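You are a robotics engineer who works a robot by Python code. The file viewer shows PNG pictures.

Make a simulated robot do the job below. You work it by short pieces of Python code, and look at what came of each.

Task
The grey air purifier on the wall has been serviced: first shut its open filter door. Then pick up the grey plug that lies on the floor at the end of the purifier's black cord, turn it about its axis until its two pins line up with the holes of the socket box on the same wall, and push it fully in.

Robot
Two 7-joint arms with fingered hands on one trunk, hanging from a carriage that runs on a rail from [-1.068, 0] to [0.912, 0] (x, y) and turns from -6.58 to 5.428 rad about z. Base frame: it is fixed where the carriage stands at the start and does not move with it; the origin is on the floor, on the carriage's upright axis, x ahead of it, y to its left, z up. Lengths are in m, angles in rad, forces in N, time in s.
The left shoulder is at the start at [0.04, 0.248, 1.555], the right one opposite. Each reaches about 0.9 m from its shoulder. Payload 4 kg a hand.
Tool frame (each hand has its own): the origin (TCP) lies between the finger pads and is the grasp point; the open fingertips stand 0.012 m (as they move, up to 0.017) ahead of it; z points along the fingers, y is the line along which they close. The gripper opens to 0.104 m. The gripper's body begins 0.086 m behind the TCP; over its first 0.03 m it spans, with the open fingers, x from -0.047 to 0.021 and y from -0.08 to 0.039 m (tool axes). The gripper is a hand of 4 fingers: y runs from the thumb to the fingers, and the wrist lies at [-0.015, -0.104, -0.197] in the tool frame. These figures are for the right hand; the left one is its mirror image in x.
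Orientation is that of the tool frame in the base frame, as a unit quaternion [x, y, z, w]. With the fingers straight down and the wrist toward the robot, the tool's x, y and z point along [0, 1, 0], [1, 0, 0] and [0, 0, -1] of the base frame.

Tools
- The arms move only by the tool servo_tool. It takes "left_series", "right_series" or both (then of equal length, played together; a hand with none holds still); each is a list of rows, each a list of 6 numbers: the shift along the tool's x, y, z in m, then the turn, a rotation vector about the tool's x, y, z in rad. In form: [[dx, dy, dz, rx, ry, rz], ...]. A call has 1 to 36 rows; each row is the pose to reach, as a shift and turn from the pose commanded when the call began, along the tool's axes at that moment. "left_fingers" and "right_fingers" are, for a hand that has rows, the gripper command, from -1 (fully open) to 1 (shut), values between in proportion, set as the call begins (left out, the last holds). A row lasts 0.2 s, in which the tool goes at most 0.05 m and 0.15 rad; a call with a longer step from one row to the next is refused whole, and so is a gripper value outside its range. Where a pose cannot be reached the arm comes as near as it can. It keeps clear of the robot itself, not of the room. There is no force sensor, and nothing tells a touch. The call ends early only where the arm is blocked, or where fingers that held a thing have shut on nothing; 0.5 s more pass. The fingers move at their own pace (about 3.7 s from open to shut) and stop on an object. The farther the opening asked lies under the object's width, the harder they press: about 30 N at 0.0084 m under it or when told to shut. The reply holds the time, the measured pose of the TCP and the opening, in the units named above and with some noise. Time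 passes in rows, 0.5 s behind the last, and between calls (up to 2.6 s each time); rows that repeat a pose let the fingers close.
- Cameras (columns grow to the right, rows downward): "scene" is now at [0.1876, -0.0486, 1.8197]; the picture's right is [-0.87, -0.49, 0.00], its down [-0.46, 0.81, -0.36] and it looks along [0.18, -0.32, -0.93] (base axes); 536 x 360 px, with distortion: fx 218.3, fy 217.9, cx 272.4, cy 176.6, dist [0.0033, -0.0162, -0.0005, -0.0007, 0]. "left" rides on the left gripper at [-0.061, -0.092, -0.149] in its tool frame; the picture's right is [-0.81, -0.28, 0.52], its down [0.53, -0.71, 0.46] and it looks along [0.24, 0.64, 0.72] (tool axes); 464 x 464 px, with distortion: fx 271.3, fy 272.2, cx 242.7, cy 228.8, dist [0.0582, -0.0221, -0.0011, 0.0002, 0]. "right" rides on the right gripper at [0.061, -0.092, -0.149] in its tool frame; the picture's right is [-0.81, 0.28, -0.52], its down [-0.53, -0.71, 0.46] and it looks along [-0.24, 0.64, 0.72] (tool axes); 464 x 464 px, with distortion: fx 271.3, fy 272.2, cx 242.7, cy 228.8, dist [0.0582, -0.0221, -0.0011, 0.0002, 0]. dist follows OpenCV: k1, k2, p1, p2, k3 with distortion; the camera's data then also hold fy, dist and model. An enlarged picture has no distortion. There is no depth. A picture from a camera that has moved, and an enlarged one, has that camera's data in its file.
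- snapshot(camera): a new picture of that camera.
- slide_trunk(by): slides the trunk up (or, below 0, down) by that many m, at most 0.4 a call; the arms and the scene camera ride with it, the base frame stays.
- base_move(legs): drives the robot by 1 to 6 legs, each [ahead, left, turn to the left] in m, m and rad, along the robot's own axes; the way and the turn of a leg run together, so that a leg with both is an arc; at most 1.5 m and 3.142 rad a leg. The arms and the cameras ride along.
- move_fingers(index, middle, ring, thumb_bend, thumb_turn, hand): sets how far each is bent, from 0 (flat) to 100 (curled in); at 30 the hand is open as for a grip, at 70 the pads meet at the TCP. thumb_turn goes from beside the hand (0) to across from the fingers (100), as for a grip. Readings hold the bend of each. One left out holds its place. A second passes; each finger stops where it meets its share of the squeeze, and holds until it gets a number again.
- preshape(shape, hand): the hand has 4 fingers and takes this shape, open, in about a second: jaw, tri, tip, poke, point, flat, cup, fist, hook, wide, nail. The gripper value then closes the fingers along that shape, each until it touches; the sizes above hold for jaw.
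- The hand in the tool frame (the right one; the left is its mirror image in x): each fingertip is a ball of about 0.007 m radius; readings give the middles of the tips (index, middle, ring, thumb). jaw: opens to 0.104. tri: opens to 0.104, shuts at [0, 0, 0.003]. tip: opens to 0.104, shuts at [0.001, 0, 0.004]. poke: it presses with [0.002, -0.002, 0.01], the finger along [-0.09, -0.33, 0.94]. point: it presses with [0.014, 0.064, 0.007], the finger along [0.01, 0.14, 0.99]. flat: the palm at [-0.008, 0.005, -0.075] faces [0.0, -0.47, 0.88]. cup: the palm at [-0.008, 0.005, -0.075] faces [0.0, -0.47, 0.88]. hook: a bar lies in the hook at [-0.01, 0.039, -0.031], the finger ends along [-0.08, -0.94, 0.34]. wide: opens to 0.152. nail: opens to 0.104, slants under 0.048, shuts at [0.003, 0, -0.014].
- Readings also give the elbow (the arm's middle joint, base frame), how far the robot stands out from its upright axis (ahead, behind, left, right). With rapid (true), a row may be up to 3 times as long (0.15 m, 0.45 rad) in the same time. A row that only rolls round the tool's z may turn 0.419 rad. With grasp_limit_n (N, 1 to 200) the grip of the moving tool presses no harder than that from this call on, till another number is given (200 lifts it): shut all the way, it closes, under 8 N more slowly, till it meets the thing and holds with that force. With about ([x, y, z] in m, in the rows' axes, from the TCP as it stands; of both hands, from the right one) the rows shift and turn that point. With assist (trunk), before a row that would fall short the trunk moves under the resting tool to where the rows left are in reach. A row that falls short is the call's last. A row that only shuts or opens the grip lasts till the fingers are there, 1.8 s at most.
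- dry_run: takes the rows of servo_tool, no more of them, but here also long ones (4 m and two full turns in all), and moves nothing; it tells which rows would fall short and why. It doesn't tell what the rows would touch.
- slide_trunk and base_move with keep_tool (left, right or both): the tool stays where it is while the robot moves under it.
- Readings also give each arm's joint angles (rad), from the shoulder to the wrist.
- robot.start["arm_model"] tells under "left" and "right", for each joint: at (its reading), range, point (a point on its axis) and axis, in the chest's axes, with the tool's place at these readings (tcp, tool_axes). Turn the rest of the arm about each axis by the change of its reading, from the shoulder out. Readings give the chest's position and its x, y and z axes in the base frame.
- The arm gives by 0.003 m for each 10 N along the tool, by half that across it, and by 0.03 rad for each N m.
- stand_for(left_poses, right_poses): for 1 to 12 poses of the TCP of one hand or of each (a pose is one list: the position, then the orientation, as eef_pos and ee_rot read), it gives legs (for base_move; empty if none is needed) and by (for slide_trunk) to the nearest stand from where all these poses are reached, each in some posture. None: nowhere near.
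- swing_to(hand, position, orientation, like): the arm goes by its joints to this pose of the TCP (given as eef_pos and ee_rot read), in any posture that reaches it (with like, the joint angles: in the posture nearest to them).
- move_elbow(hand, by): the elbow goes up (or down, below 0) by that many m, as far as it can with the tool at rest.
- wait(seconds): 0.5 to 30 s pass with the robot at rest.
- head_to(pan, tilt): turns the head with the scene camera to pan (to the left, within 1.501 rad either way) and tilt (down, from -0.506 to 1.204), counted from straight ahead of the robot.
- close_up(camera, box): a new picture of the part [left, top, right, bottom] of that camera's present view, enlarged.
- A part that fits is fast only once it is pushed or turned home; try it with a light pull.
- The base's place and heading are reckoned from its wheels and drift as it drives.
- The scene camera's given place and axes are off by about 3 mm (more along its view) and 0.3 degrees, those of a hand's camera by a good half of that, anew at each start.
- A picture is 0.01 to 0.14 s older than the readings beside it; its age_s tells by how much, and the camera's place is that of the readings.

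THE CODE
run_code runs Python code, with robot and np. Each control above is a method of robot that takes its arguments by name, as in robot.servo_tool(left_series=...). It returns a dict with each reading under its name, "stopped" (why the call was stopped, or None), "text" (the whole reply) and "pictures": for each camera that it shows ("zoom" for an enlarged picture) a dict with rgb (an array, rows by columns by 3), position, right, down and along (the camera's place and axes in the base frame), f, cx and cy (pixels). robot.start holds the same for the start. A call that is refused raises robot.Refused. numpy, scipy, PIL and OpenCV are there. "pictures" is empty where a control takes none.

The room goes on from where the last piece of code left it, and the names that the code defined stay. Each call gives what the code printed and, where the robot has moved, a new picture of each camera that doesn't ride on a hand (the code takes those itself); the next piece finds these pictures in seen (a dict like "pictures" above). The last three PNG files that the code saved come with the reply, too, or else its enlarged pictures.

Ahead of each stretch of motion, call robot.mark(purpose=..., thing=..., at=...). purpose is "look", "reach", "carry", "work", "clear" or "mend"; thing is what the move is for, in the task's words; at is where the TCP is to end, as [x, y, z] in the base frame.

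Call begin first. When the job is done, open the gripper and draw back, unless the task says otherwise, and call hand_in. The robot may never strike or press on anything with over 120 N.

Request:
begin()

```text
The code runs in /workdir/runs/start0.
time_s: 0.0
left_eef_pos: [0.6358, -0.037, 1.5583]
left_ee_rot: [0.707, 0.707, -0.001, 0.0]
left_finger_gap: 0.1036
left_shape: jaw
left_bend: [30.0, 30.0, 30.0, 30.0, 97.0]
left_fingertips: [[-0.006, 0.0584, 0.003], [0.0104, 0.0588, 0.0045], [0.028, 0.0598, 0.0007], [0.0005, -0.0591, 0.0012]]
left_joint angles: [1.724, 0.103, -1.204, 1.183, 1.002, -1.644, 0.969]
left_elbow: [0.3591, 0.2522, 1.6148]
right_eef_pos: [0.3235, -0.3732, 0.9819]
right_ee_rot: [0.708, 0.706, 0.0, 0.0]
right_finger_gap: 0.1039
right_shape: jaw
right_bend: [30.0, 30.0, 30.0, 30.0, 97.0]
right_fingertips: [[0.0049, 0.058, 0.0033], [-0.0109, 0.0589, 0.0035], [-0.028, 0.0586, -0.0004], [-0.0002, -0.059, 0.002]]
right_joint angles: [-0.654, 0.496, 0.087, 1.92, 0.368, -0.625, 0.155]
right_elbow: [-0.1088, -0.4037, 1.3104]
trunk travel left (down, up): [-0.677, 0.086]
robot x, y, heading: [0.002, 0.005, -0.002]
stands out: [0.712, 0.179, 0.332, 0.473]
chest position: [-0.0002, 0.0002, 1.5553]
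chest axes: [[1.0, 0.0, 0.0], [0.0, 1.0, 0.0], [0.0, 0.0, 1.0]]
head pan, tilt: [-1.054, 1.201]
at 0 s; pictures: scene
```

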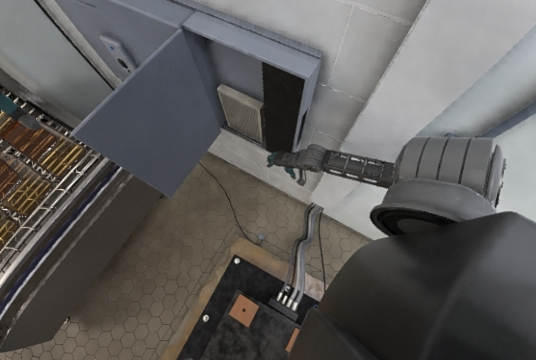

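```python
from PIL import Image
import json
print(robot.start.keys())
print(robot.start['arm_model'])
p=robot.start['pictures']['scene']
print({k:v for k,v in p.items() if k!='rgb'})
def save(p,name,scale=1):
    im=Image.fromarray(np.array(p['rgb']).astype(np.uint8))
    if scale!=1: im=im.resize((int(im.width*scale),int(im.height*scale)),Image.LANCZOS)
    im.save(name)
S0=robot.snapshot(camera='scene')['pictures']['scene']
save(S0,'s0.png',2.5)
L0=robot.snapshot(camera='left')['pictures']['left']; save(L0,'l0.png',2)
R0=robot.snapshot(camera='right')['pictures']['right']; save(R0,'r0.png',2)
print({k:v for k,v in L0.items() if k!='rgb'})
print({k:v for k,v in R0.items() if k!='rgb'})
```

```text
dict_keys(['stopped', 'text', 'time_s', 'left_eef_pos', 'left_ee_rot', 'left_finger_gap', 'left_shape', 'left_bend', 'left_fingertips', 'left_joint angles', 'left_elbow', 'right_eef_pos', 'right_ee_rot', 'right_finger_gap', 'right_shape', 'right_bend', 'right_fingertips', 'right_joint angles', 'right_elbow', 'trunk travel left (down, up)', 'robot x, y, heading', 'stands out', 'chest position', 'chest axes', 'head pan, tilt', 'pictures', 'arm_model'])
{'left': {'at': [1.72386, 0.10245, -1.20428, 1.18386, 1.00147, -1.64427, 0.96901], 'range': [[-1.15192, 2.96706], [-0.40143, 2.56563], [-2.56563, 2.56563], [0.03491, 2.51327], [-2.86234, 2.86234], [-2.00713, 2.00713], [-3.00197, 3.00197]], 'point': [[0.04, 0.1765, 0.0], [0.04, 0.2483, 0.0], [0.1357, 0.2582, 0.0148], [0.3602, 0.2529, 0.0606], [0.4337, 0.1742, 0.1055], [0.5311, -0.0221, 0.2007], [0.5642, -0.0221, 0.1568]], 'axis': [[0.0, -1.0, 0.0], [-0.1525, 0.0, 0.9883], [-0.9831, -0.1023, -0.1517], [0.1786, -0.3564, -0.9171], [-0.4079, 0.8214, -0.3987], [-0.6579, -0.5672, -0.4955], [-0.6015, -0.0004, 0.7989]], 'slides': [False,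 False, False, False, False, False, False], 'tcp': [0.6355, -0.0371, 0.0035], 'tool_axes': [[-0.0012, 1.0, -0.0004], [1.0, 0.0012, -0.0005], [-0.0005, -0.0004, -1.0]]}, 'right': {'at': [-0.6538, 0.49602, 0.08639, 1.91899, 0.36792, -0.62396, 0.15551], 'range': [[-1.15192, 2.96706], [-0.40143, 2.56563], [-2.56563, 2.56563], [0.03491, 2.51327], [-2.86234, 2.86234], [-2.00713, 2.00713], [-3.00197, 3.00197]], 'point': [[0.04, -0.1765, 0.0], [0.04, -0.2483, 0.0], [-0.0121, -0.2946, -0.0679], [-0.1085, -0.405, -0.2441], [-0.0086, -0.4093, -0.3042], [0.2183, -0.3876, -0.3761], [0.2514, -0.3876, -0.42]], 'axis': [[0.0, -1.0, 0.0], [-0.7937, 0.0, 0.6082], [-0.535, -0.4759, -0.6981], [0.2198, -0.8762, 0.4288], [0.9494, 0.091, -0.3007], [0.1243, -0.9878, 0.0937], [0.6018, 0.0, -0.7986]], 'slides': [False, False, False, False, False, False, False], 'tcp': [0.3228, -0.3726, -0.5733], 'tool_axes': [[-0.0007, 1.0, -0.0005], [1.0, 0.0007, 0.0], [0.0, -0.0005, -1.0]]}}
{'position': array([ 0.1876, -0.0486,  1.8197]), 'right': array([-0.8696, -0.4937,  0.    ]), 'down': array([-0.4601,  0.8105, -0.3624]), 'along': array([ 0.1789, -0.3151, -0.932 ]), 'f': 218.3, 'cx': 272.4, 'cy': 176.6, 'fy': 217.9, 'dist': array([ 0.0033, -0.0162, -0.0005, -0.0007,  0.    ]), 'model': 'radial', 'age_s': 0.016}
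{'position': array([ 0.5445, -0.0978,  1.707 ]), 'right': array([-0.2754, -0.8107, -0.5165]), 'down': array([-0.7135,  0.5325, -0.4554]), 'along': array([ 0.6442,  0.2431, -0.7252]), 'f': 271.3, 'cx': 242.7, 'cy': 228.8, 'fy': 272.2, 'dist': array([ 0.0582, -0.0221, -0.0011,  0.0002,  0.    ]), 'model': 'radial', 'age_s': 0.033}
{'position': array([ 0.2311, -0.3118,  1.1321]), 'right': array([ 0.2754, -0.8097,  0.5183]), 'down': array([-0.7121, -0.5339, -0.4558]), 'along': array([ 0.6458, -0.2435, -0.7236]), 'f': 271.3, 'cx': 242.7, 'cy': 228.8, 'fy': 272.2, 'dist': array([ 0.0582, -0.0221, -0.0011,  0.0002,  0.    ]), 'model': 'radial', 'age_s': 0.053}
at 0 s; pictures: s0.png, l0.png, r0.png
```

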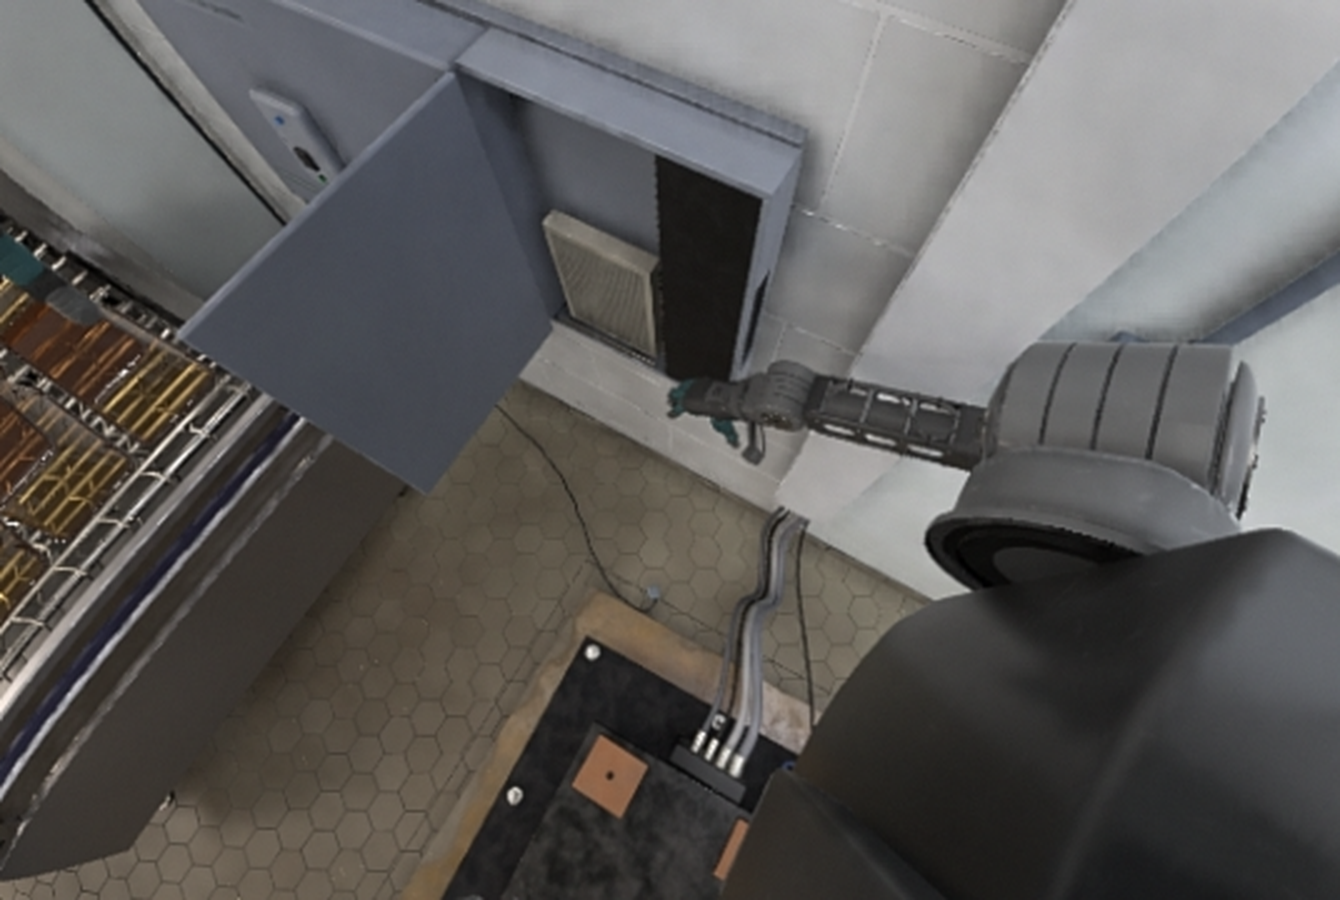

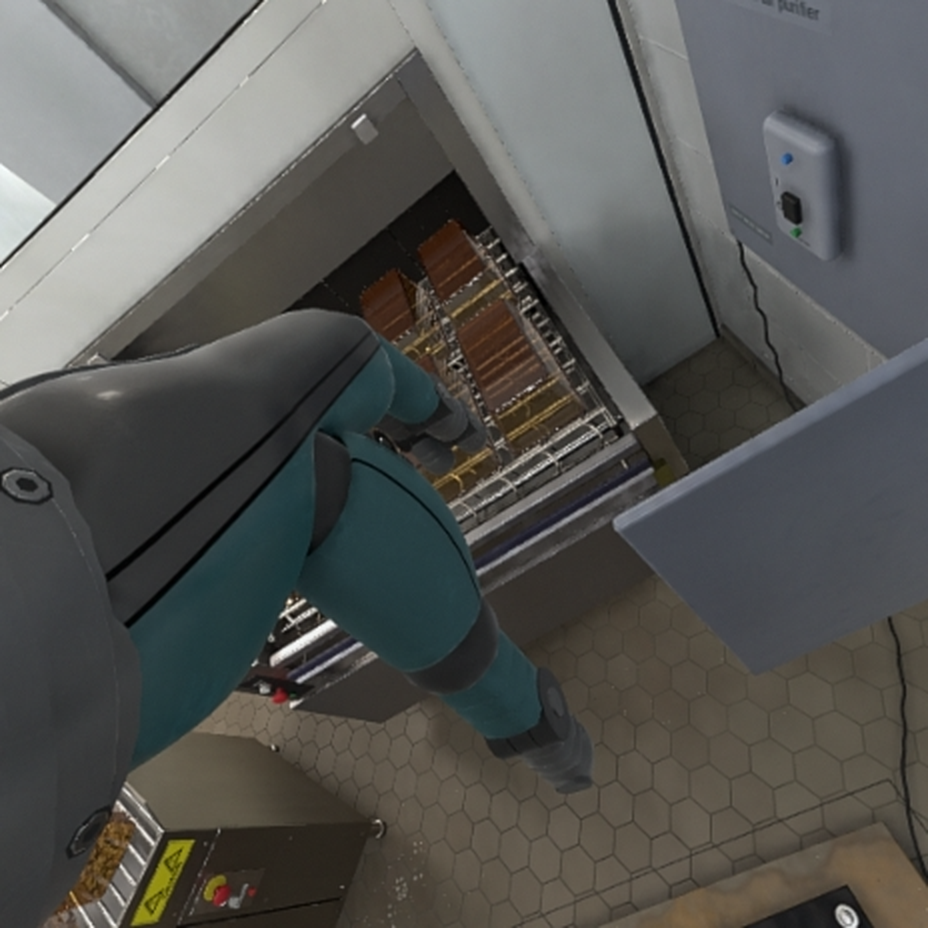

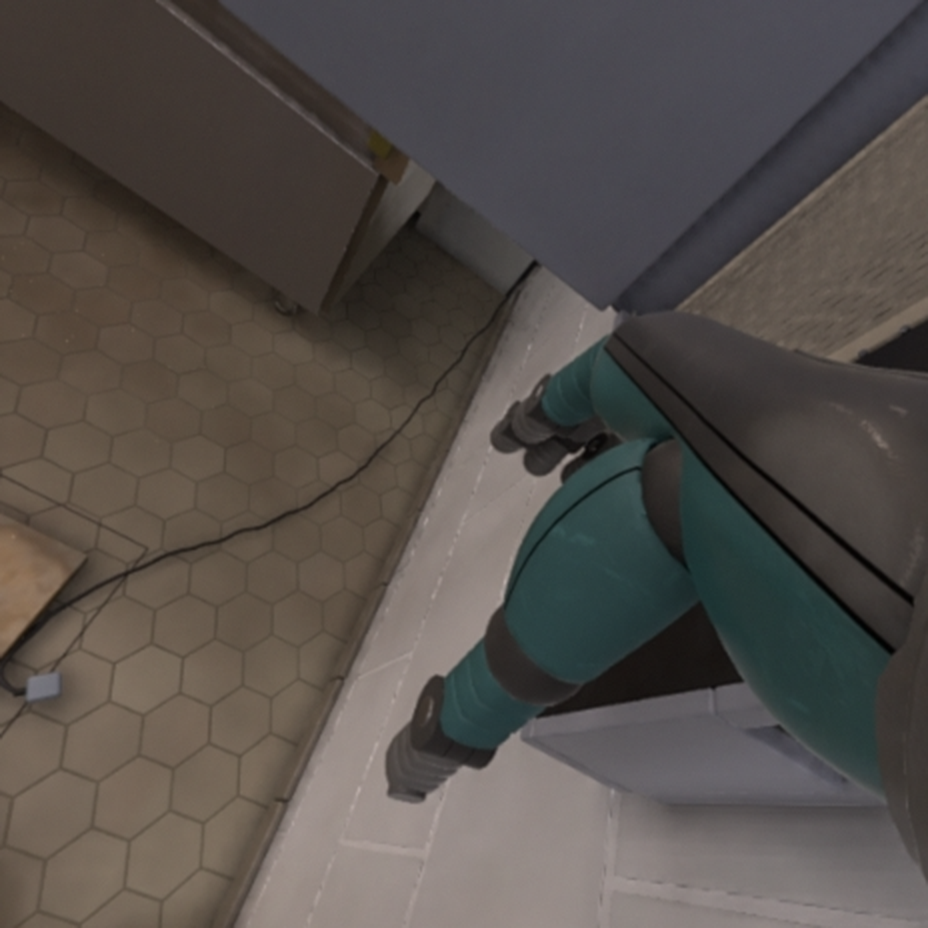

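```python
import cv2
from scipy.spatial.transform import Rotation as Rot
def K(p): return np.array([[p['f'],0,p['cx']],[0,p.get('fy',p['f']),p['cy']],[0,0,1.]])
def D(p):
    d=p.get('dist',None)
    return np.zeros(5) if d is None else np.array(d,float)
def ray(p,u,v,s=1):
    # (u,v) in picture scaled by s
    u=(u+0.5)/s-0.5; v=(v+0.5)/s-0.5
    n=cv2.undistortPoints(np.array([[[u,v]]],float),K(p),D(p))[0,0]
    d=n[0]*np.array(p['right'])+n[1]*np.array(p['down'])+np.array(p['along'])
    return np.array(p['position'],float),d/np.linalg.norm(d)
def proj(p,X,s=1):
    X=np.atleast_2d(np.array(X,float))-np.array(p['position'])
    c=np.stack([X@np.array(p['right']),X@np.array(p['down']),X@np.array(p['along'])],1)
    uv,_=cv2.projectPoints(c,np.zeros(3),np.zeros(3),K(p),D(p))
    return (uv[:,0]+0.5)*s-0.5
def tri(*rays):
    A=np.zeros((3,3));b=np.zeros(3)
    for o,d in rays:
        M=np.eye(3)-np.outer(d,d);A+=M;b+=M@o
    X=np.linalg.solve(A,b)
    return X,[float(np.linalg.norm(np.cross(X-o,d))) for o,d in rays]
def hit(r,axis,val):
    o,d=r; return o+d*(val-o[axis])/d[axis]
np.set_printoptions(precision=4,suppress=True)
print('door top free',tri(ray(S0,181,336,2.5),ray(L0,616,522,2)))
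print('door bot free',tri(ray(S0,424,492,2.5),ray(L0,755,674,2)))
print('door bot hinge',tri(ray(S0,552,330,2.5),ray(R0,603,309,2)))
print('plug',tri(ray(S0,654,593,2.5),ray(R0,44,686,2)))
print('plate corner',tri(ray(S0,597,591,2.5),ray(R0,86,555,2),ray(L0,882,824,2)))
print('bolt',tri(ray(S0,593,652,2.5),ray(L0,847,915,2)))
print('box bottom right front',tri(ray(S0,732,380,2.5),ray(R0,522,736,2)))
print('blue led',tri(ray(S0,279,120,2.5),ray(L0,788,159,2)))
print('wall floor',hit(ray(S0,522,381,2.5),2,0),hit(ray(S0,770,516,2.5),2,0),hit(ray(R0,232,927,2),2,0))
z=robot.close_up(camera='scene',box=[230,210,290,260])['pictures']['zoom'];save(z,'z1.png');Z1=z
print(z['rgb'].shape)
z=robot.close_up(camera='right',box=[0,310,70,380])['pictures']['zoom'];save(z,'z2.png');Z2=z
z=robot.close_up(camera='scene',box=[160,0,340,170])['pictures']['zoom'];save(z,'z3.png');Z3=z
```

```text
door top free (array([ 0.7156, -0.0582,  1.3959]), [0.0010180139028882994, 0.0010180139028883352])
door bot free (array([ 0.706 , -0.0576,  0.9049]), [0.0013504615138963433, 0.0013504615138963632])
door bot hinge (array([ 0.7233, -0.4582,  0.8635]), [0.002672320218908403, 0.002672320218908463])
plug (array([ 0.3502, -0.1623,  0.0296]), [0.0033501469881886104, 0.0033501469881885458])
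plate corner (array([ 0.5251, -0.0789,  0.0294]), [0.010490644438175847, 0.009455449686258114, 0.002652607658703199])
bolt (array([0.418 , 0.0763, 0.0942]), [0.00046128748249894163, 0.00046128748249897085])
box bottom right front (array([ 0.4031, -0.6579,  0.594 ]), [0.01510373079564309, 0.015103730795643209])
blue led (array([ 1.103 , -0.4057,  1.2227]), [0.0021237816377190095, 0.0021237816377189756])
wall floor [ 1.1776 -0.583   0.    ] [ 0.1429 -0.5776  0.    ] [ 0.1687 -0.5842  0.    ]
(357, 536, 3)
at 0 s; pictures: z1.png, z2.png, z3.png
```

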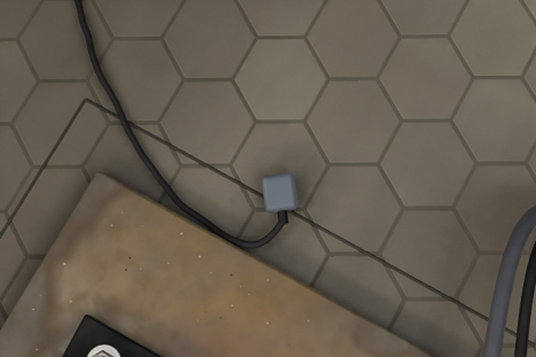

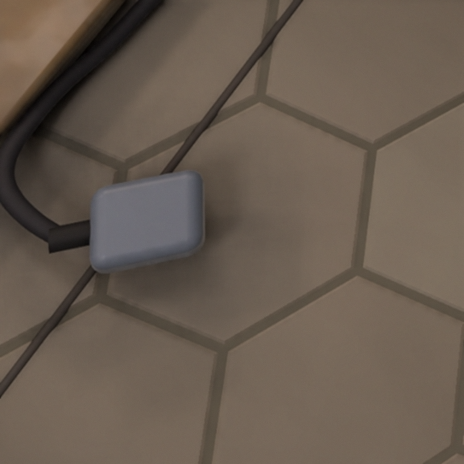

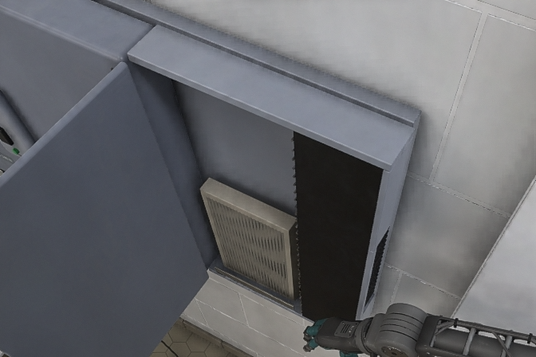

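```python
def cu(cam,box,name,scale=2):
    z=robot.close_up(camera=cam,box=[int(round(b)) for b in box])['pictures']['zoom'];save(z,name,scale);return z
Z1=cu('scene',[246,226,278,248],'z1.png')
Z2=cu('right',[0,322,44,366],'z2.png')
Z3=cu('left',[330,0,464,220],'z3.png')
print({k:v for k,v in Z1.items() if k!='rgb'})
print({k:v for k,v in Z2.items() if k!='rgb'})
```

```text
{'position': array([ 0.1876, -0.0486,  1.8197]), 'right': array([-0.8696, -0.4937,  0.    ]), 'down': array([-0.4601,  0.8105, -0.3624]), 'along': array([ 0.1789, -0.3151, -0.932 ]), 'f': 2886.3, 'cx': 405.1, 'cy': -621.6, 'age_s': 0.016}
{'position': array([ 0.2311, -0.3118,  1.1321]), 'right': array([ 0.2754, -0.8097,  0.5183]), 'down': array([-0.7121, -0.5339, -0.4558]), 'along': array([ 0.6458, -0.2435, -0.7236]), 'f': 2941.7, 'cx': 2552.8, 'cy': -978.0, 'age_s': 0.053}
at 0 s; pictures: z1.png, z2.png, z3.png
```

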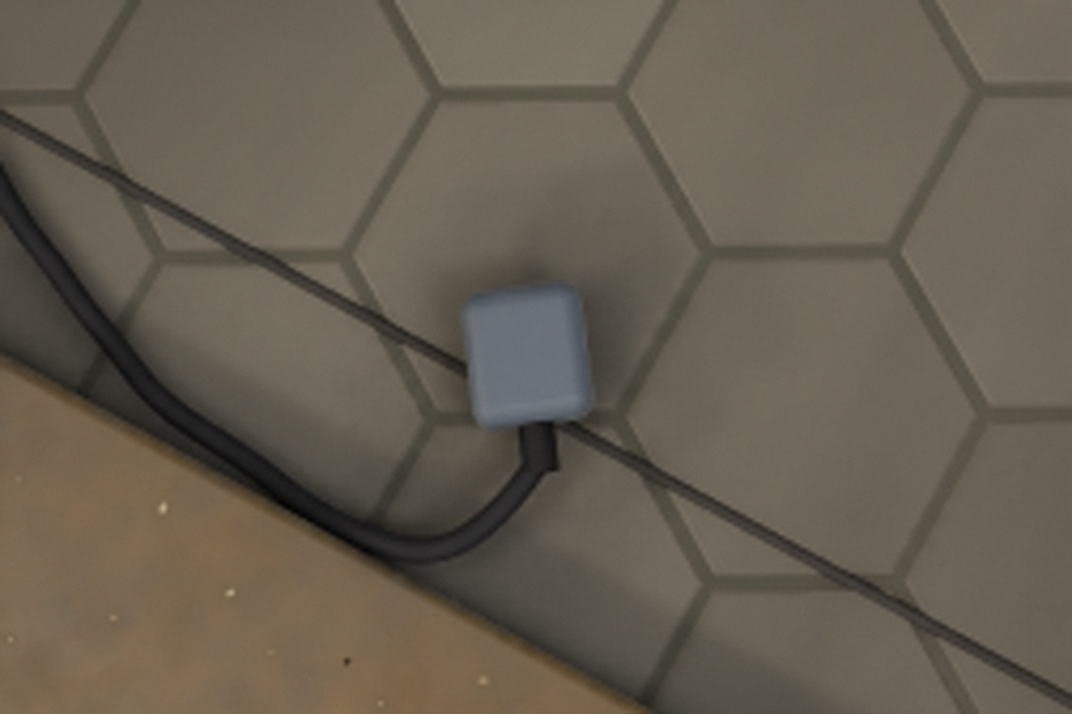

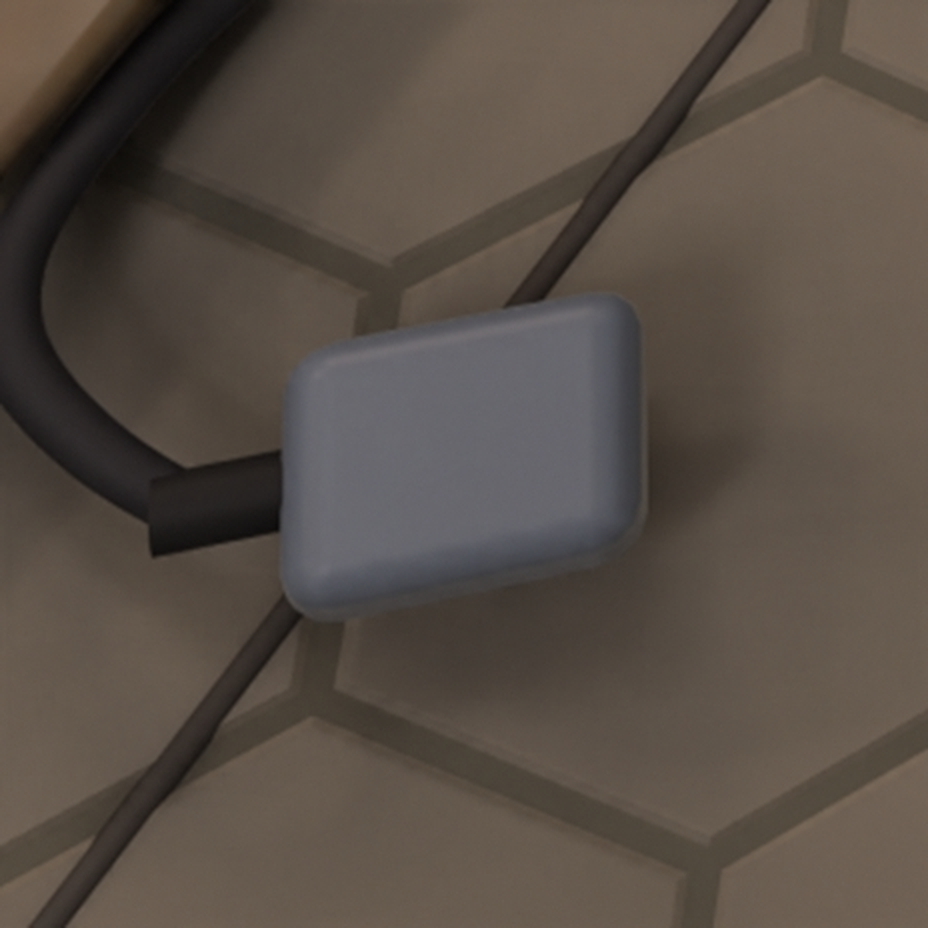

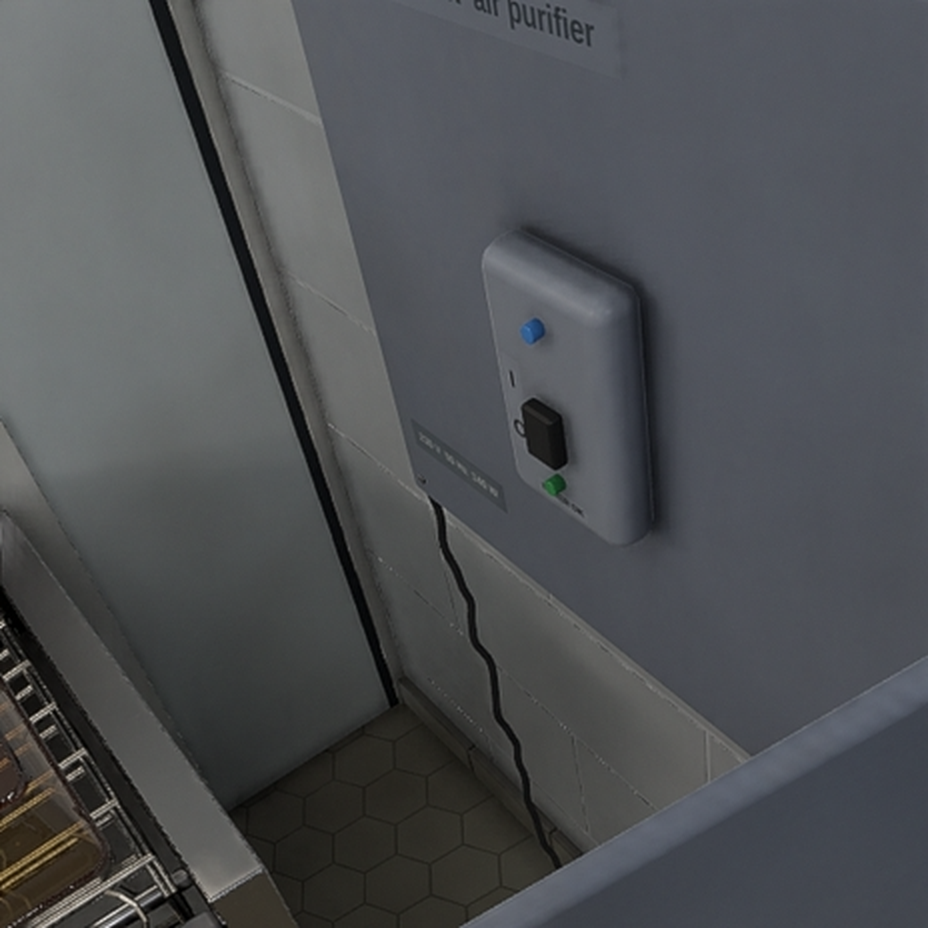

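```python
robot.mark(purpose='look',thing='socket box on the wall',at=list(robot.start['right_eef_pos']))
r=robot.head_to(pan=-1.35,tilt=0.55)
S1=r['pictures']['scene'];save(S1,'s1.png',2.5)
print({k:v for k,v in S1.items() if k!='rgb'})
```

```text
Traceback (most recent call last):
  File "code4", line 4, in <module>
    S1=r['pictures']['scene'];save(S1,'s1.png',2.5)
       ~~~~~~~~~~~~~^^^^^^^^^
KeyError: 'scene'
at 1 s; pictures: scene
```

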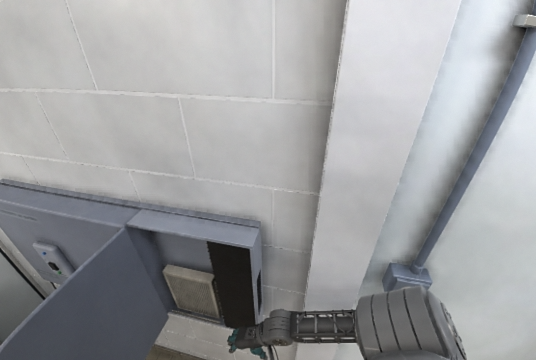

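```python
S1=seen['scene'];save(S1,'s1.png',2.5)
print({k:v for k,v in S1.items() if k!='rgb'})
print(r['text'])
Z4=cu('scene',[365,240,455,310],'z1.png')
Z5=cu('scene',[110,190,290,340],'z2.png')
```

```text
{'position': array([ 0.1798, -0.0876,  1.8688]), 'right': array([-0.9755, -0.22  ,  0.    ]), 'down': array([-0.1149,  0.5096, -0.8527]), 'along': array([ 0.1876, -0.8318, -0.5224]), 'f': 218.3, 'cx': 272.4, 'cy': 176.6, 'fy': 217.9, 'dist': array([ 0.0033, -0.0162, -0.0005, -0.0007,  0.    ]), 'model': 'radial', 'age_s': 0.045}
time_s: 1.4
left_eef_pos: [0.6358, -0.037, 1.5583]
left_ee_rot: [0.707, 0.707, -0.001, 0.0]
left_finger_gap: 0.1036
left_shape: jaw
left_bend: [30.0, 30.0, 30.0, 30.0, 97.0]
left_fingertips: [[-0.006, 0.0584, 0.003], [0.0104, 0.0588, 0.0045], [0.028, 0.0598, 0.0007], [0.0005, -0.0591, 0.0012]]
left_joint angles: [1.724, 0.103, -1.204, 1.183, 1.002, -1.644, 0.969]
left_elbow: [0.3591, 0.2522, 1.6148]
right_eef_pos: [0.3235, -0.3732, 0.9819]
right_ee_rot: [0.708, 0.706, 0.0, 0.0]
right_finger_gap: 0.1039
right_shape: jaw
right_bend: [30.0, 30.0, 30.0, 30.0, 97.0]
right_fingertips: [[0.0049, 0.058, 0.0033], [-0.0109, 0.0589, 0.0035], [-0.028, 0.0586, -0.0004], [-0.0002, -0.059, 0.002]]
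right_joint angles: [-0.654, 0.496, 0.087, 1.92, 0.368, -0.625, 0.155]
right_elbow: [-0.1088, -0.4037, 1.3104]
trunk travel left (down, up): [-0.677, 0.086]
robot x, y, heading: [0.002, 0.005, -0.002]
stands out: [0.712, 0.179, 0.332, 0.473]
chest position: [-0.0002, 0.0002, 1.5553]
chest axes: [[1.0, 0.0, 0.0], [0.0, 1.0, 0.0], [0.0, 0.0, 1.0]]
head pan, tilt: [-1.349, 0.55]
at 1 s; pictures: s1.png, z1.png, z2.png
```

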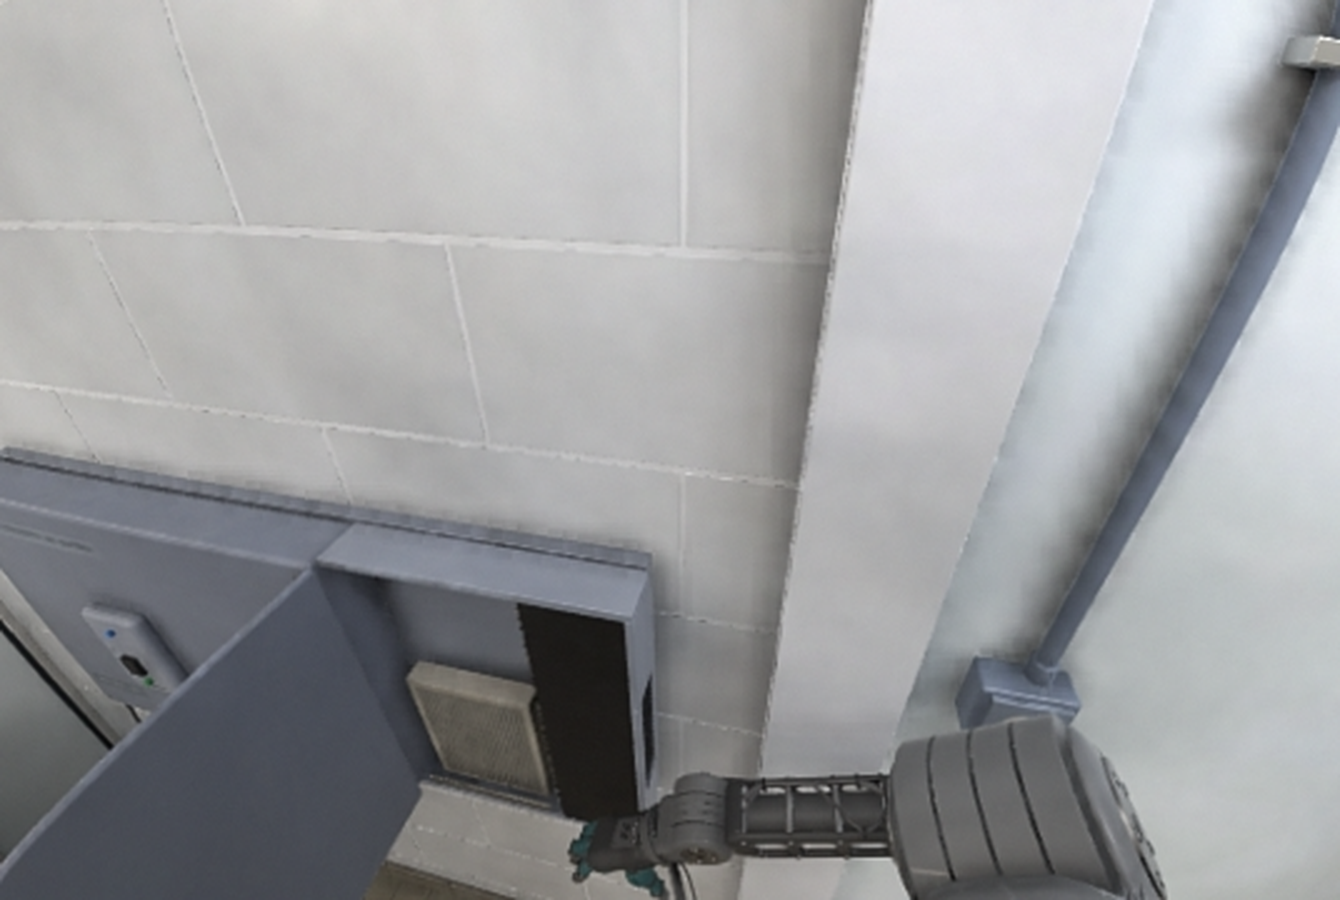

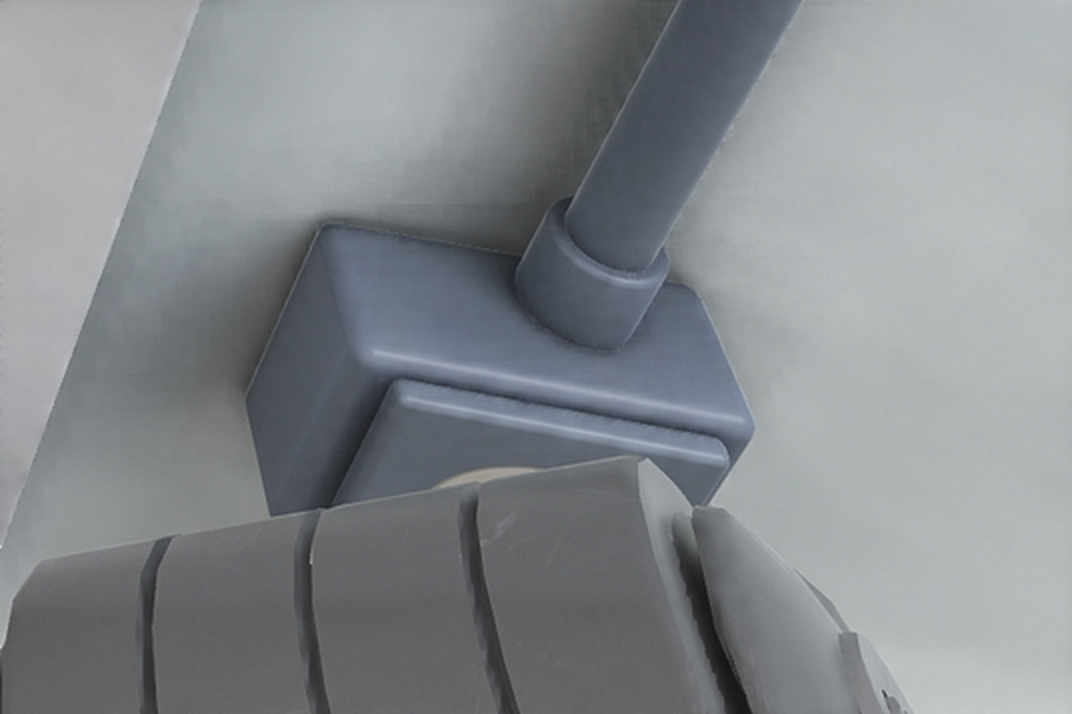

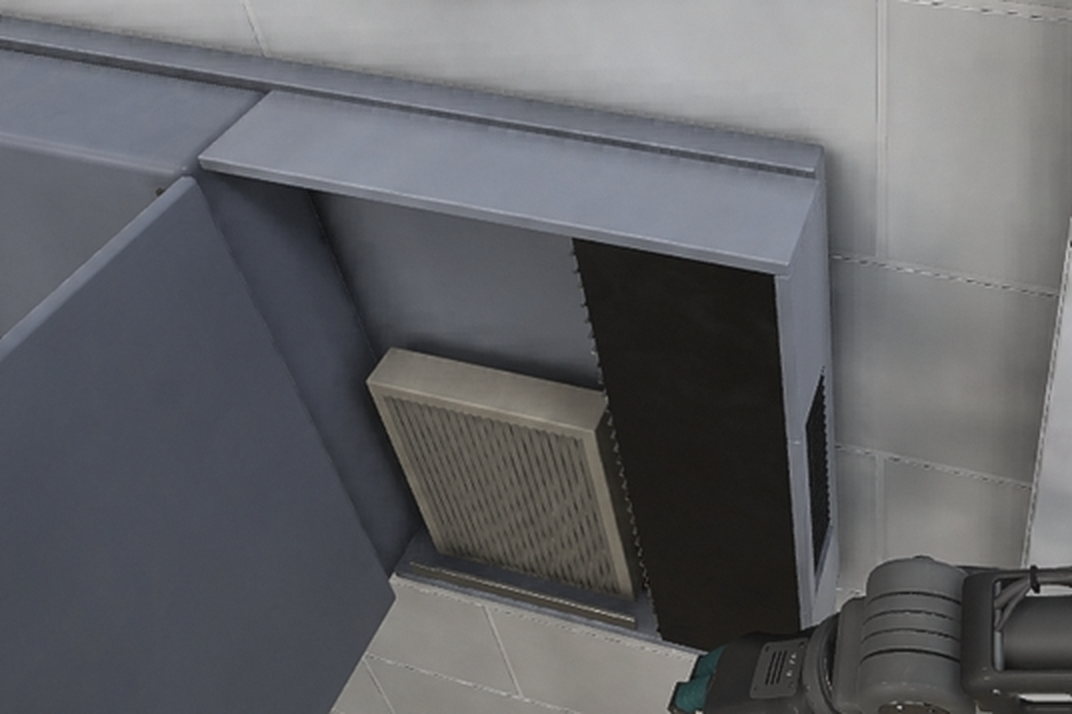

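```python
for nm,uv in dict(hinge_top=(190,180),box_top_front_left=(200,160),box_top_front_right=(789,266),box_top_back_right=(822,147)).items():
    print(nm,hit(ray(Z5,*uv,2),2,1.397))
print('hinge bottom',hit(ray(Z5,394,600,2),2,0.9), hit(ray(R0,603,309,2),2,0.9))
print('hinge top S0',hit(ray(S0,452,74,2.5),2,1.397))
print('box front right bottom',hit(ray(R0,522,736,2),2,0.9))
print('socket back corners',hit(ray(Z4,322,225,2),1,-0.58),hit(ray(Z4,695,288,2),1,-0.58),hit(ray(Z4,246,400,2),1,-0.58))
print('pillar',hit(ray(S1,865,0,2.5),1,-0.57),hit(ray(S1,760,760,2.5),1,-0.57),hit(ray(S1,1152,0,2.5),1,-0.57),hit(ray(S1,895,735,2.5),1,-0.57))
print('conveyor foot',hit(ray(R0,287,310,2),2,0),hit(ray(S0,168,805,2.5),2,0),hit(ray(S0,403,492,2.5),2,0))
print('conveyor top corner', tri(ray(R0,378,145,2),ray(L0,662,473,2)))
print('cables',hit(ray(S0,790,515,2.5),2,0),hit(ray(S0,745,610,2.5),2,0),hit(ray(S0,720,750,2.5),2,0.1))
print('plate',hit(ray(S0,588,636,2.5),2,0.08),hit(ray(S0,440,899,2.5),2,0.08),hit(ray(S0,597,725,2.5),2,0.1))
print(robot.start['text'])
Z6=cu('scene',[150,230,350,360],'z1.png')
Z7=cu('left',[290,150,464,350],'z2.png')
```

```text
hinge_top [ 0.7141 -0.4526  1.397 ]
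box_top_front_left [ 0.7219 -0.4693  1.397 ]
box_top_front_right [ 0.3203 -0.4707  1.397 ]
box_top_back_right [ 0.3281 -0.5706  1.397 ]
hinge bottom [ 0.7    -0.4427  0.9   ] [ 0.6577 -0.4409  0.9   ]
hinge top S0 [ 0.7158 -0.4527  1.397 ]
box front right bottom [ 0.308  -0.4547  0.9   ]
socket back corners [-0.0726 -0.58    1.303 ] [-0.1753 -0.58    1.3041] [-0.0727 -0.58    1.2142]
pillar [ 0.162  -0.57    1.9324] [ 0.1628 -0.57    0.9982] [-0.0143 -0.57    1.9324] [-0.0128 -0.57    1.1323]
conveyor foot [ 1.2891 -0.0342  0.    ] [1.2729 1.0567 0.    ] [ 1.2824 -0.0279  0.    ]
conveyor top corner (array([ 1.2175, -0.1003,  0.5695]), [0.0025803315717737633, 0.00258033157177387])
cables [ 0.0853 -0.6143  0.    ] [ 0.0765 -0.2625  0.    ] [-0.0282  0.1159  0.1   ]
plate [0.4574 0.0465 0.08  ] [0.4368 0.7839 0.08  ] [0.3024 0.2318 0.1   ]
time_s: 0.0
left_eef_pos: [0.6358, -0.037, 1.5583]
left_ee_rot: [0.707, 0.707, -0.001, 0.0]
left_finger_gap: 0.1036
left_shape: jaw
left_bend: [30.0, 30.0, 30.0, 30.0, 97.0]
left_fingertips: [[-0.006, 0.0584, 0.003], [0.0104, 0.0588, 0.0045], [0.028, 0.0598, 0.0007], [0.0005, -0.0591, 0.0012]]
left_joint angles: [1.724, 0.103, -1.204, 1.183, 1.002, -1.644, 0.969]
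left_elbow: [0.3591, 0.2522, 1.6148]
right_eef_pos: [0.3235, -0.3732, 0.9819]
right_ee_rot: [0.708, 0.706, 0.0, 0.0]
right_finger_gap: 0.1039
right_shape: jaw
right_bend: [30.0, 30.0, 30.0, 30.0, 97.0]
right_fingertips: [[0.0049, 0.058, 0.0033], [-0.0109, 0.0589, 0.0035], [-0.028, 0.0586, -0.0004], [-0.0002, -0.059, 0.002]]
right_joint angles: [-0.654, 0.496, 0.087, 1.92, 0.368, -0.625, 0.155]
right_elbow: [-0.1088, -0.4037, 1.3104]
trunk travel left (down, up): [-0.677, 0.086]
robot x, y, heading: [0.002, 0.005, -0.002]
stands out: [0.712, 0.179, 0.332, 0.473]
chest position: [-0.0002, 0.0002, 1.5553]
chest axes: [[1.0, 0.0, 0.0], [0.0, 1.0, 0.0], [0.0, 0.0, 1.0]]
head pan, tilt: [-1.054, 1.201]
at 1 s; pictures: z1.png, z2.png
```

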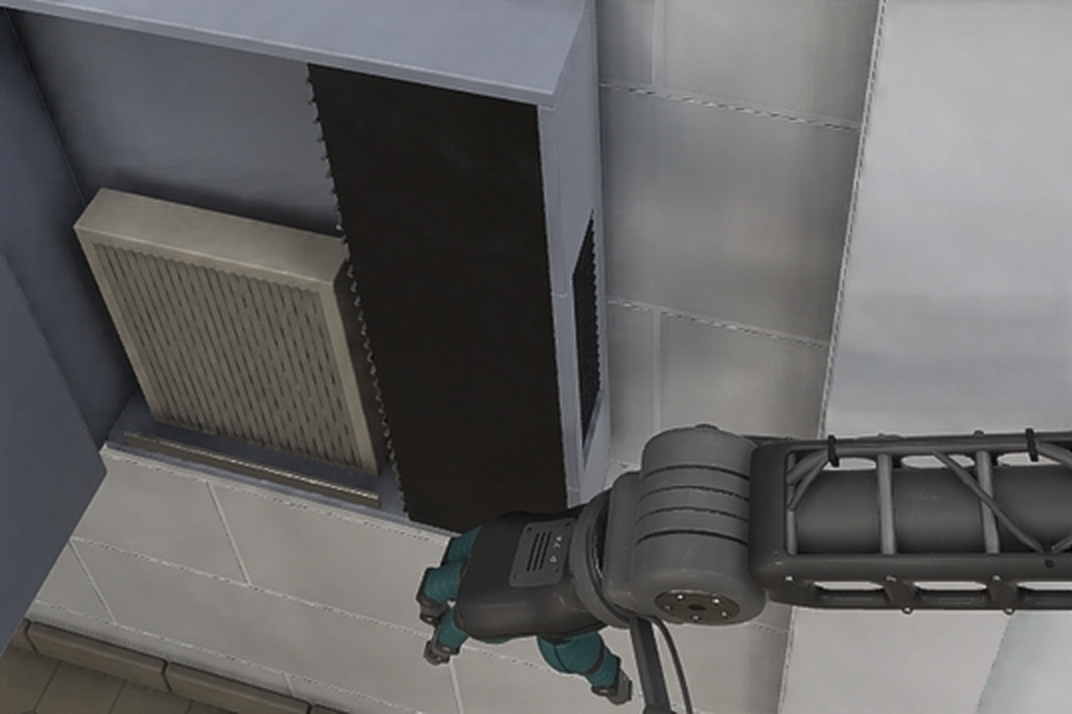

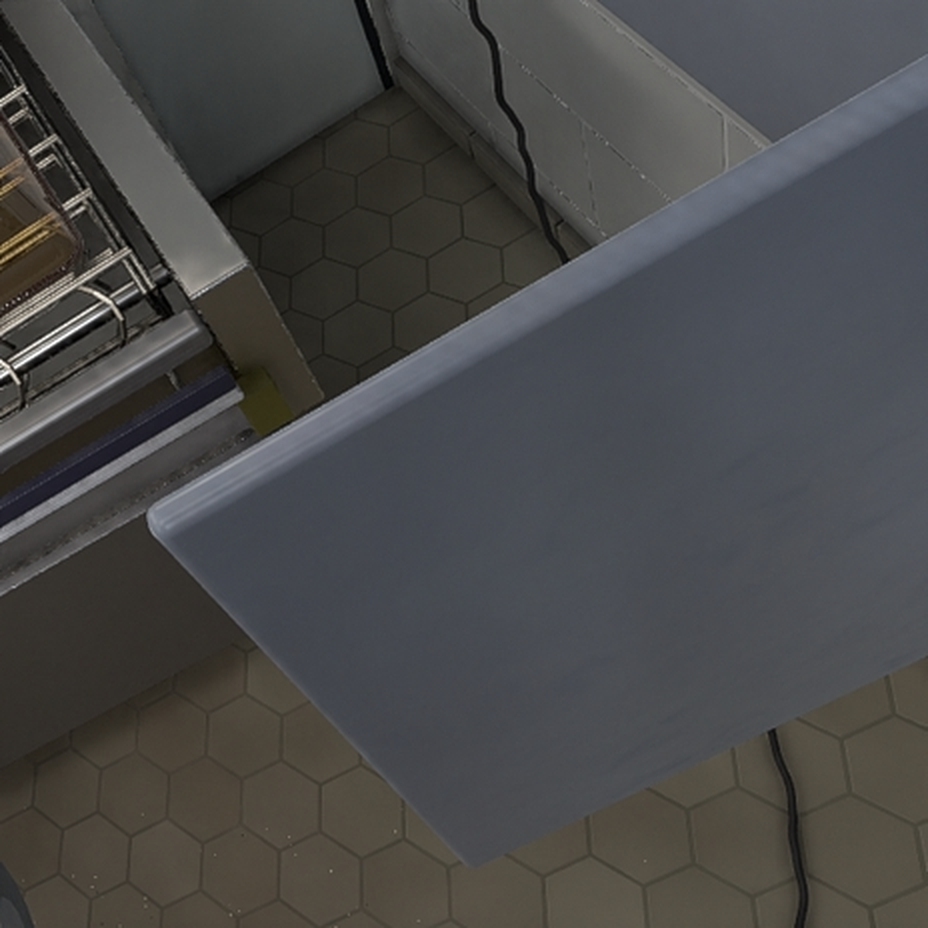

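```python
from scipy.spatial.transform import Slerp
from scipy.optimize import least_squares
AM=robot.start['arm_model']
def fk(side,q):
    m=AM[side];R=np.eye(3);t=np.zeros(3);pts=[]
    for i in range(7):
        a=np.array(m['axis'][i]);a/=np.linalg.norm(a);p=np.array(m['point'][i])
        pts.append(R@p+t)
        Ri=Rot.from_rotvec(a*(q[i]-m['at'][i])).as_matrix()
        t=R@(p-Ri@p)+t;R=R@Ri
    return R@np.array(m['tcp'])+t,R@np.array(m['tool_axes']).T,np.array(pts)
def ik(side,P,Rm,q0,chest=(0,0,1.555),head=0,w=0.02):
    C=Rot.from_euler('z',head).as_matrix();c=np.array(chest)
    Pl=C.T@(np.array(P)-c);Rl=C.T@Rm;rg=np.array(AM[side]['range']);q0=np.clip(np.array(q0),rg[:,0]+1e-3,rg[:,1]-1e-3)
    def f(q):
        p,R,_=fk(side,q);return np.r_[(p-Pl)*10,Rot.from_matrix(R@Rl.T).as_rotvec()*2,w*(q-q0)]
    s=least_squares(f,q0,bounds=(rg[:,0],rg[:,1]));p,R,pts=fk(side,s.x)
    return s.x,np.linalg.norm(s.fun[:6]),pts@C.T+c
def pose(r,side): return np.array(r[side+'_eef_pos'],float),Rot.from_quat(r[side+'_ee_rot']).as_matrix()
def frame(y,z):
    z=np.array(z,float);z/=np.linalg.norm(z);y=np.array(y,float);y-=z*(y@z);y/=np.linalg.norm(y)
    return np.stack([np.cross(y,z),y,z],1)
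def Rz(a): return Rot.from_euler('z',a).as_matrix()
def rows(cur,poses):
    P0,R0_=cur
    return [list(map(float,np.r_[R0_.T@(np.array(P)-P0),Rot.from_matrix(R0_.T@R).as_rotvec()])) for P,R in poses]
def ease(n,a=0.25):
    # trapezoid speed profile
    t=(np.arange(n)+0.5)/n;v=np.minimum(1,np.minimum(t,1-t)/a);return np.cumsum(v)/v.sum()
def line(A,B,n,via=None,a=0.25):
    sl=Slerp([0,1],Rot.from_matrix([A[1],B[1]]));out=[]
    for s in np.clip(ease(n,a),0,1):
        P=(1-s)*A[0]+s*np.array(B[0]) if via is None else (1-s)**2*A[0]+2*s*(1-s)*np.array(via)+s*s*np.array(B[0])
        out.append((P,sl(s).as_matrix()))
    return out
def steps(cur,poses):
    ps=[cur]+list(poses)
    return max(np.linalg.norm(b[0]-a[0]) for a,b in zip(ps,ps[1:])),max(Rot.from_matrix(a[1].T@b[1]).magnitude() for a,b in zip(ps,ps[1:]))
def show(r,keys=None):
    for k,v in r.items():
        if k not in('text','pictures','arm_model') and (keys is None or any(s in k for s in keys)): print(k,v)
last=r
cmd={s:pose(r,s) for s in('left','right')}
RL=Rz(np.radians(-20))@frame([1,0,0],[0,-1,-0.25])
Rdown=frame([1,0,0],[0,0,-1])
LA=(np.array([0.63,0.0,1.46]),RL); RA=(np.array([0.09,-0.23,0.80]),Rdown)
pl=line(cmd['left'],LA,14);pr=line(cmd['right'],RA,14)
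print(steps(cmd['left'],pl),steps(cmd['right'],pr))
for side,pp in(('left',pl),('right',pr)):
    q=r[side+'_joint angles']
    for i,(P,R) in enumerate(pp):
        q,e,pts=ik(side,P,R,q)
        if i%3==1: print(side,q,round(e,4),pts[3])
    if side=='left': ql=q
H=np.array([0.716,-0.458,0])
for th in(80,90,110,135,160,180):
    a=np.radians(th);P=H+0.34*np.array([np.cos(a),np.sin(a),0])+0.015*np.array([np.sin(a),-np.cos(a),0])+[0,0,1.32]
    R=Rz(np.radians(-20+35*max(0,th-90)/90))@frame([1,0,0],[0,-1,-0.25])
    ql,e,pts=ik('left',P,R,ql,chest=(0.15,0,1.555));print(th,P,ql,round(e,4),pts[3])
d=robot.dry_run(left_series=rows(cmd['left'],pl),right_series=rows(cmd['right'],pr));print(d['text'])
```

```text
(np.float64(0.009950672441130938), 0.12890060261455874) (np.float64(0.031103660717145667), 0.00026759414855068484)
left [ 1.6868  0.1451 -1.1722  1.2284  1.0228 -1.6073  0.9836] 0.0 [0.3616 0.2672 1.6045]
left [ 1.4898  0.3157 -1.023   1.3923  1.1333 -1.4056  1.0084] 0.0 [0.3568 0.3241 1.5454]
left [ 1.2384  0.4302 -0.8562  1.4677  1.3153 -1.1553  0.9153] 0.0 [0.3345 0.3625 1.4747]
left [ 0.9791  0.4276 -0.6705  1.425   1.5968 -0.9819  0.6591] 0.0001 [0.3051 0.3654 1.4059]
left [ 0.8805  0.3838 -0.5833  1.3699  1.7382 -0.9649  0.5105] 0.0 [0.2932 0.3541 1.3792]
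right [-0.6753  0.465   0.0795  1.9136  0.3372 -0.5969  0.1543] 0.0 [-0.1167 -0.3959  1.3104]
right [-0.7663  0.3241  0.0386  1.8543  0.2053 -0.4429  0.13  ] 0.0 [-0.1509 -0.3527  1.3124]
right [-0.8255  0.1744  0.0053  1.717   0.0901 -0.2452  0.0864] 0.0 [-0.174  -0.3047  1.3158]
right [-0.8342  0.0406 -0.0033  1.5017  0.0116 -0.0216  0.0293] 0.0 [-0.1795 -0.2613  1.3145]
right [-0.8188 -0.0094  0.0019  1.3815 -0.0113  0.0832  0.0017] 0.0 [-0.176  -0.2453  1.311 ]
80 [ 0.7898 -0.1258  1.32  ] [ 0.8116  0.0646 -0.6612  1.0012  1.7102 -0.8032  0.1723] 0.0003 [0.4425 0.2504 1.3489]
90 [ 0.731 -0.118  1.32 ] [ 0.6633  0.2025 -0.7124  1.3442  1.6087 -0.7305  0.368 ] 0.0003 [0.4066 0.2938 1.3157]
110 [ 0.6138 -0.1334  1.32  ] [ 0.249   0.1981 -0.6332  1.8818  0.9699 -0.6989  0.8202] 0.0006 [0.2933 0.2943 1.2493]
135 [ 0.4862 -0.207   1.32  ] [-0.2768 -0.1019 -0.7699  2.1283  0.2435 -0.686   0.9279] 0.0005 [0.1237 0.194  1.2406]
160 [ 0.4016 -0.3276  1.32  ] [-0.6787 -0.4014 -1.0352  1.8687 -0.562  -0.3578  1.2018] 0.0011 [0.0213 0.0972 1.3207]
180 [ 0.376 -0.443  1.32 ] [ 0.2127 -0.4014 -1.5691  1.4565 -0.9519 -1.0083  2.5518] 0.239 [0.2506 0.0932 1.2748]
every row is in reach
left fingertips at the last pose, as now bent (base frame): [[0.683, -0.024, 1.465], [0.685, -0.021, 1.448], [0.688, -0.014, 1.433], [0.574, 0.018, 1.459]]
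right fingertips at the last pose, as now bent (base frame): [[0.147, -0.224, 0.796], [0.148, -0.241, 0.795], [0.148, -0.258, 0.799], [0.03, -0.231, 0.797]]
at 1 s; pictures: scene
```

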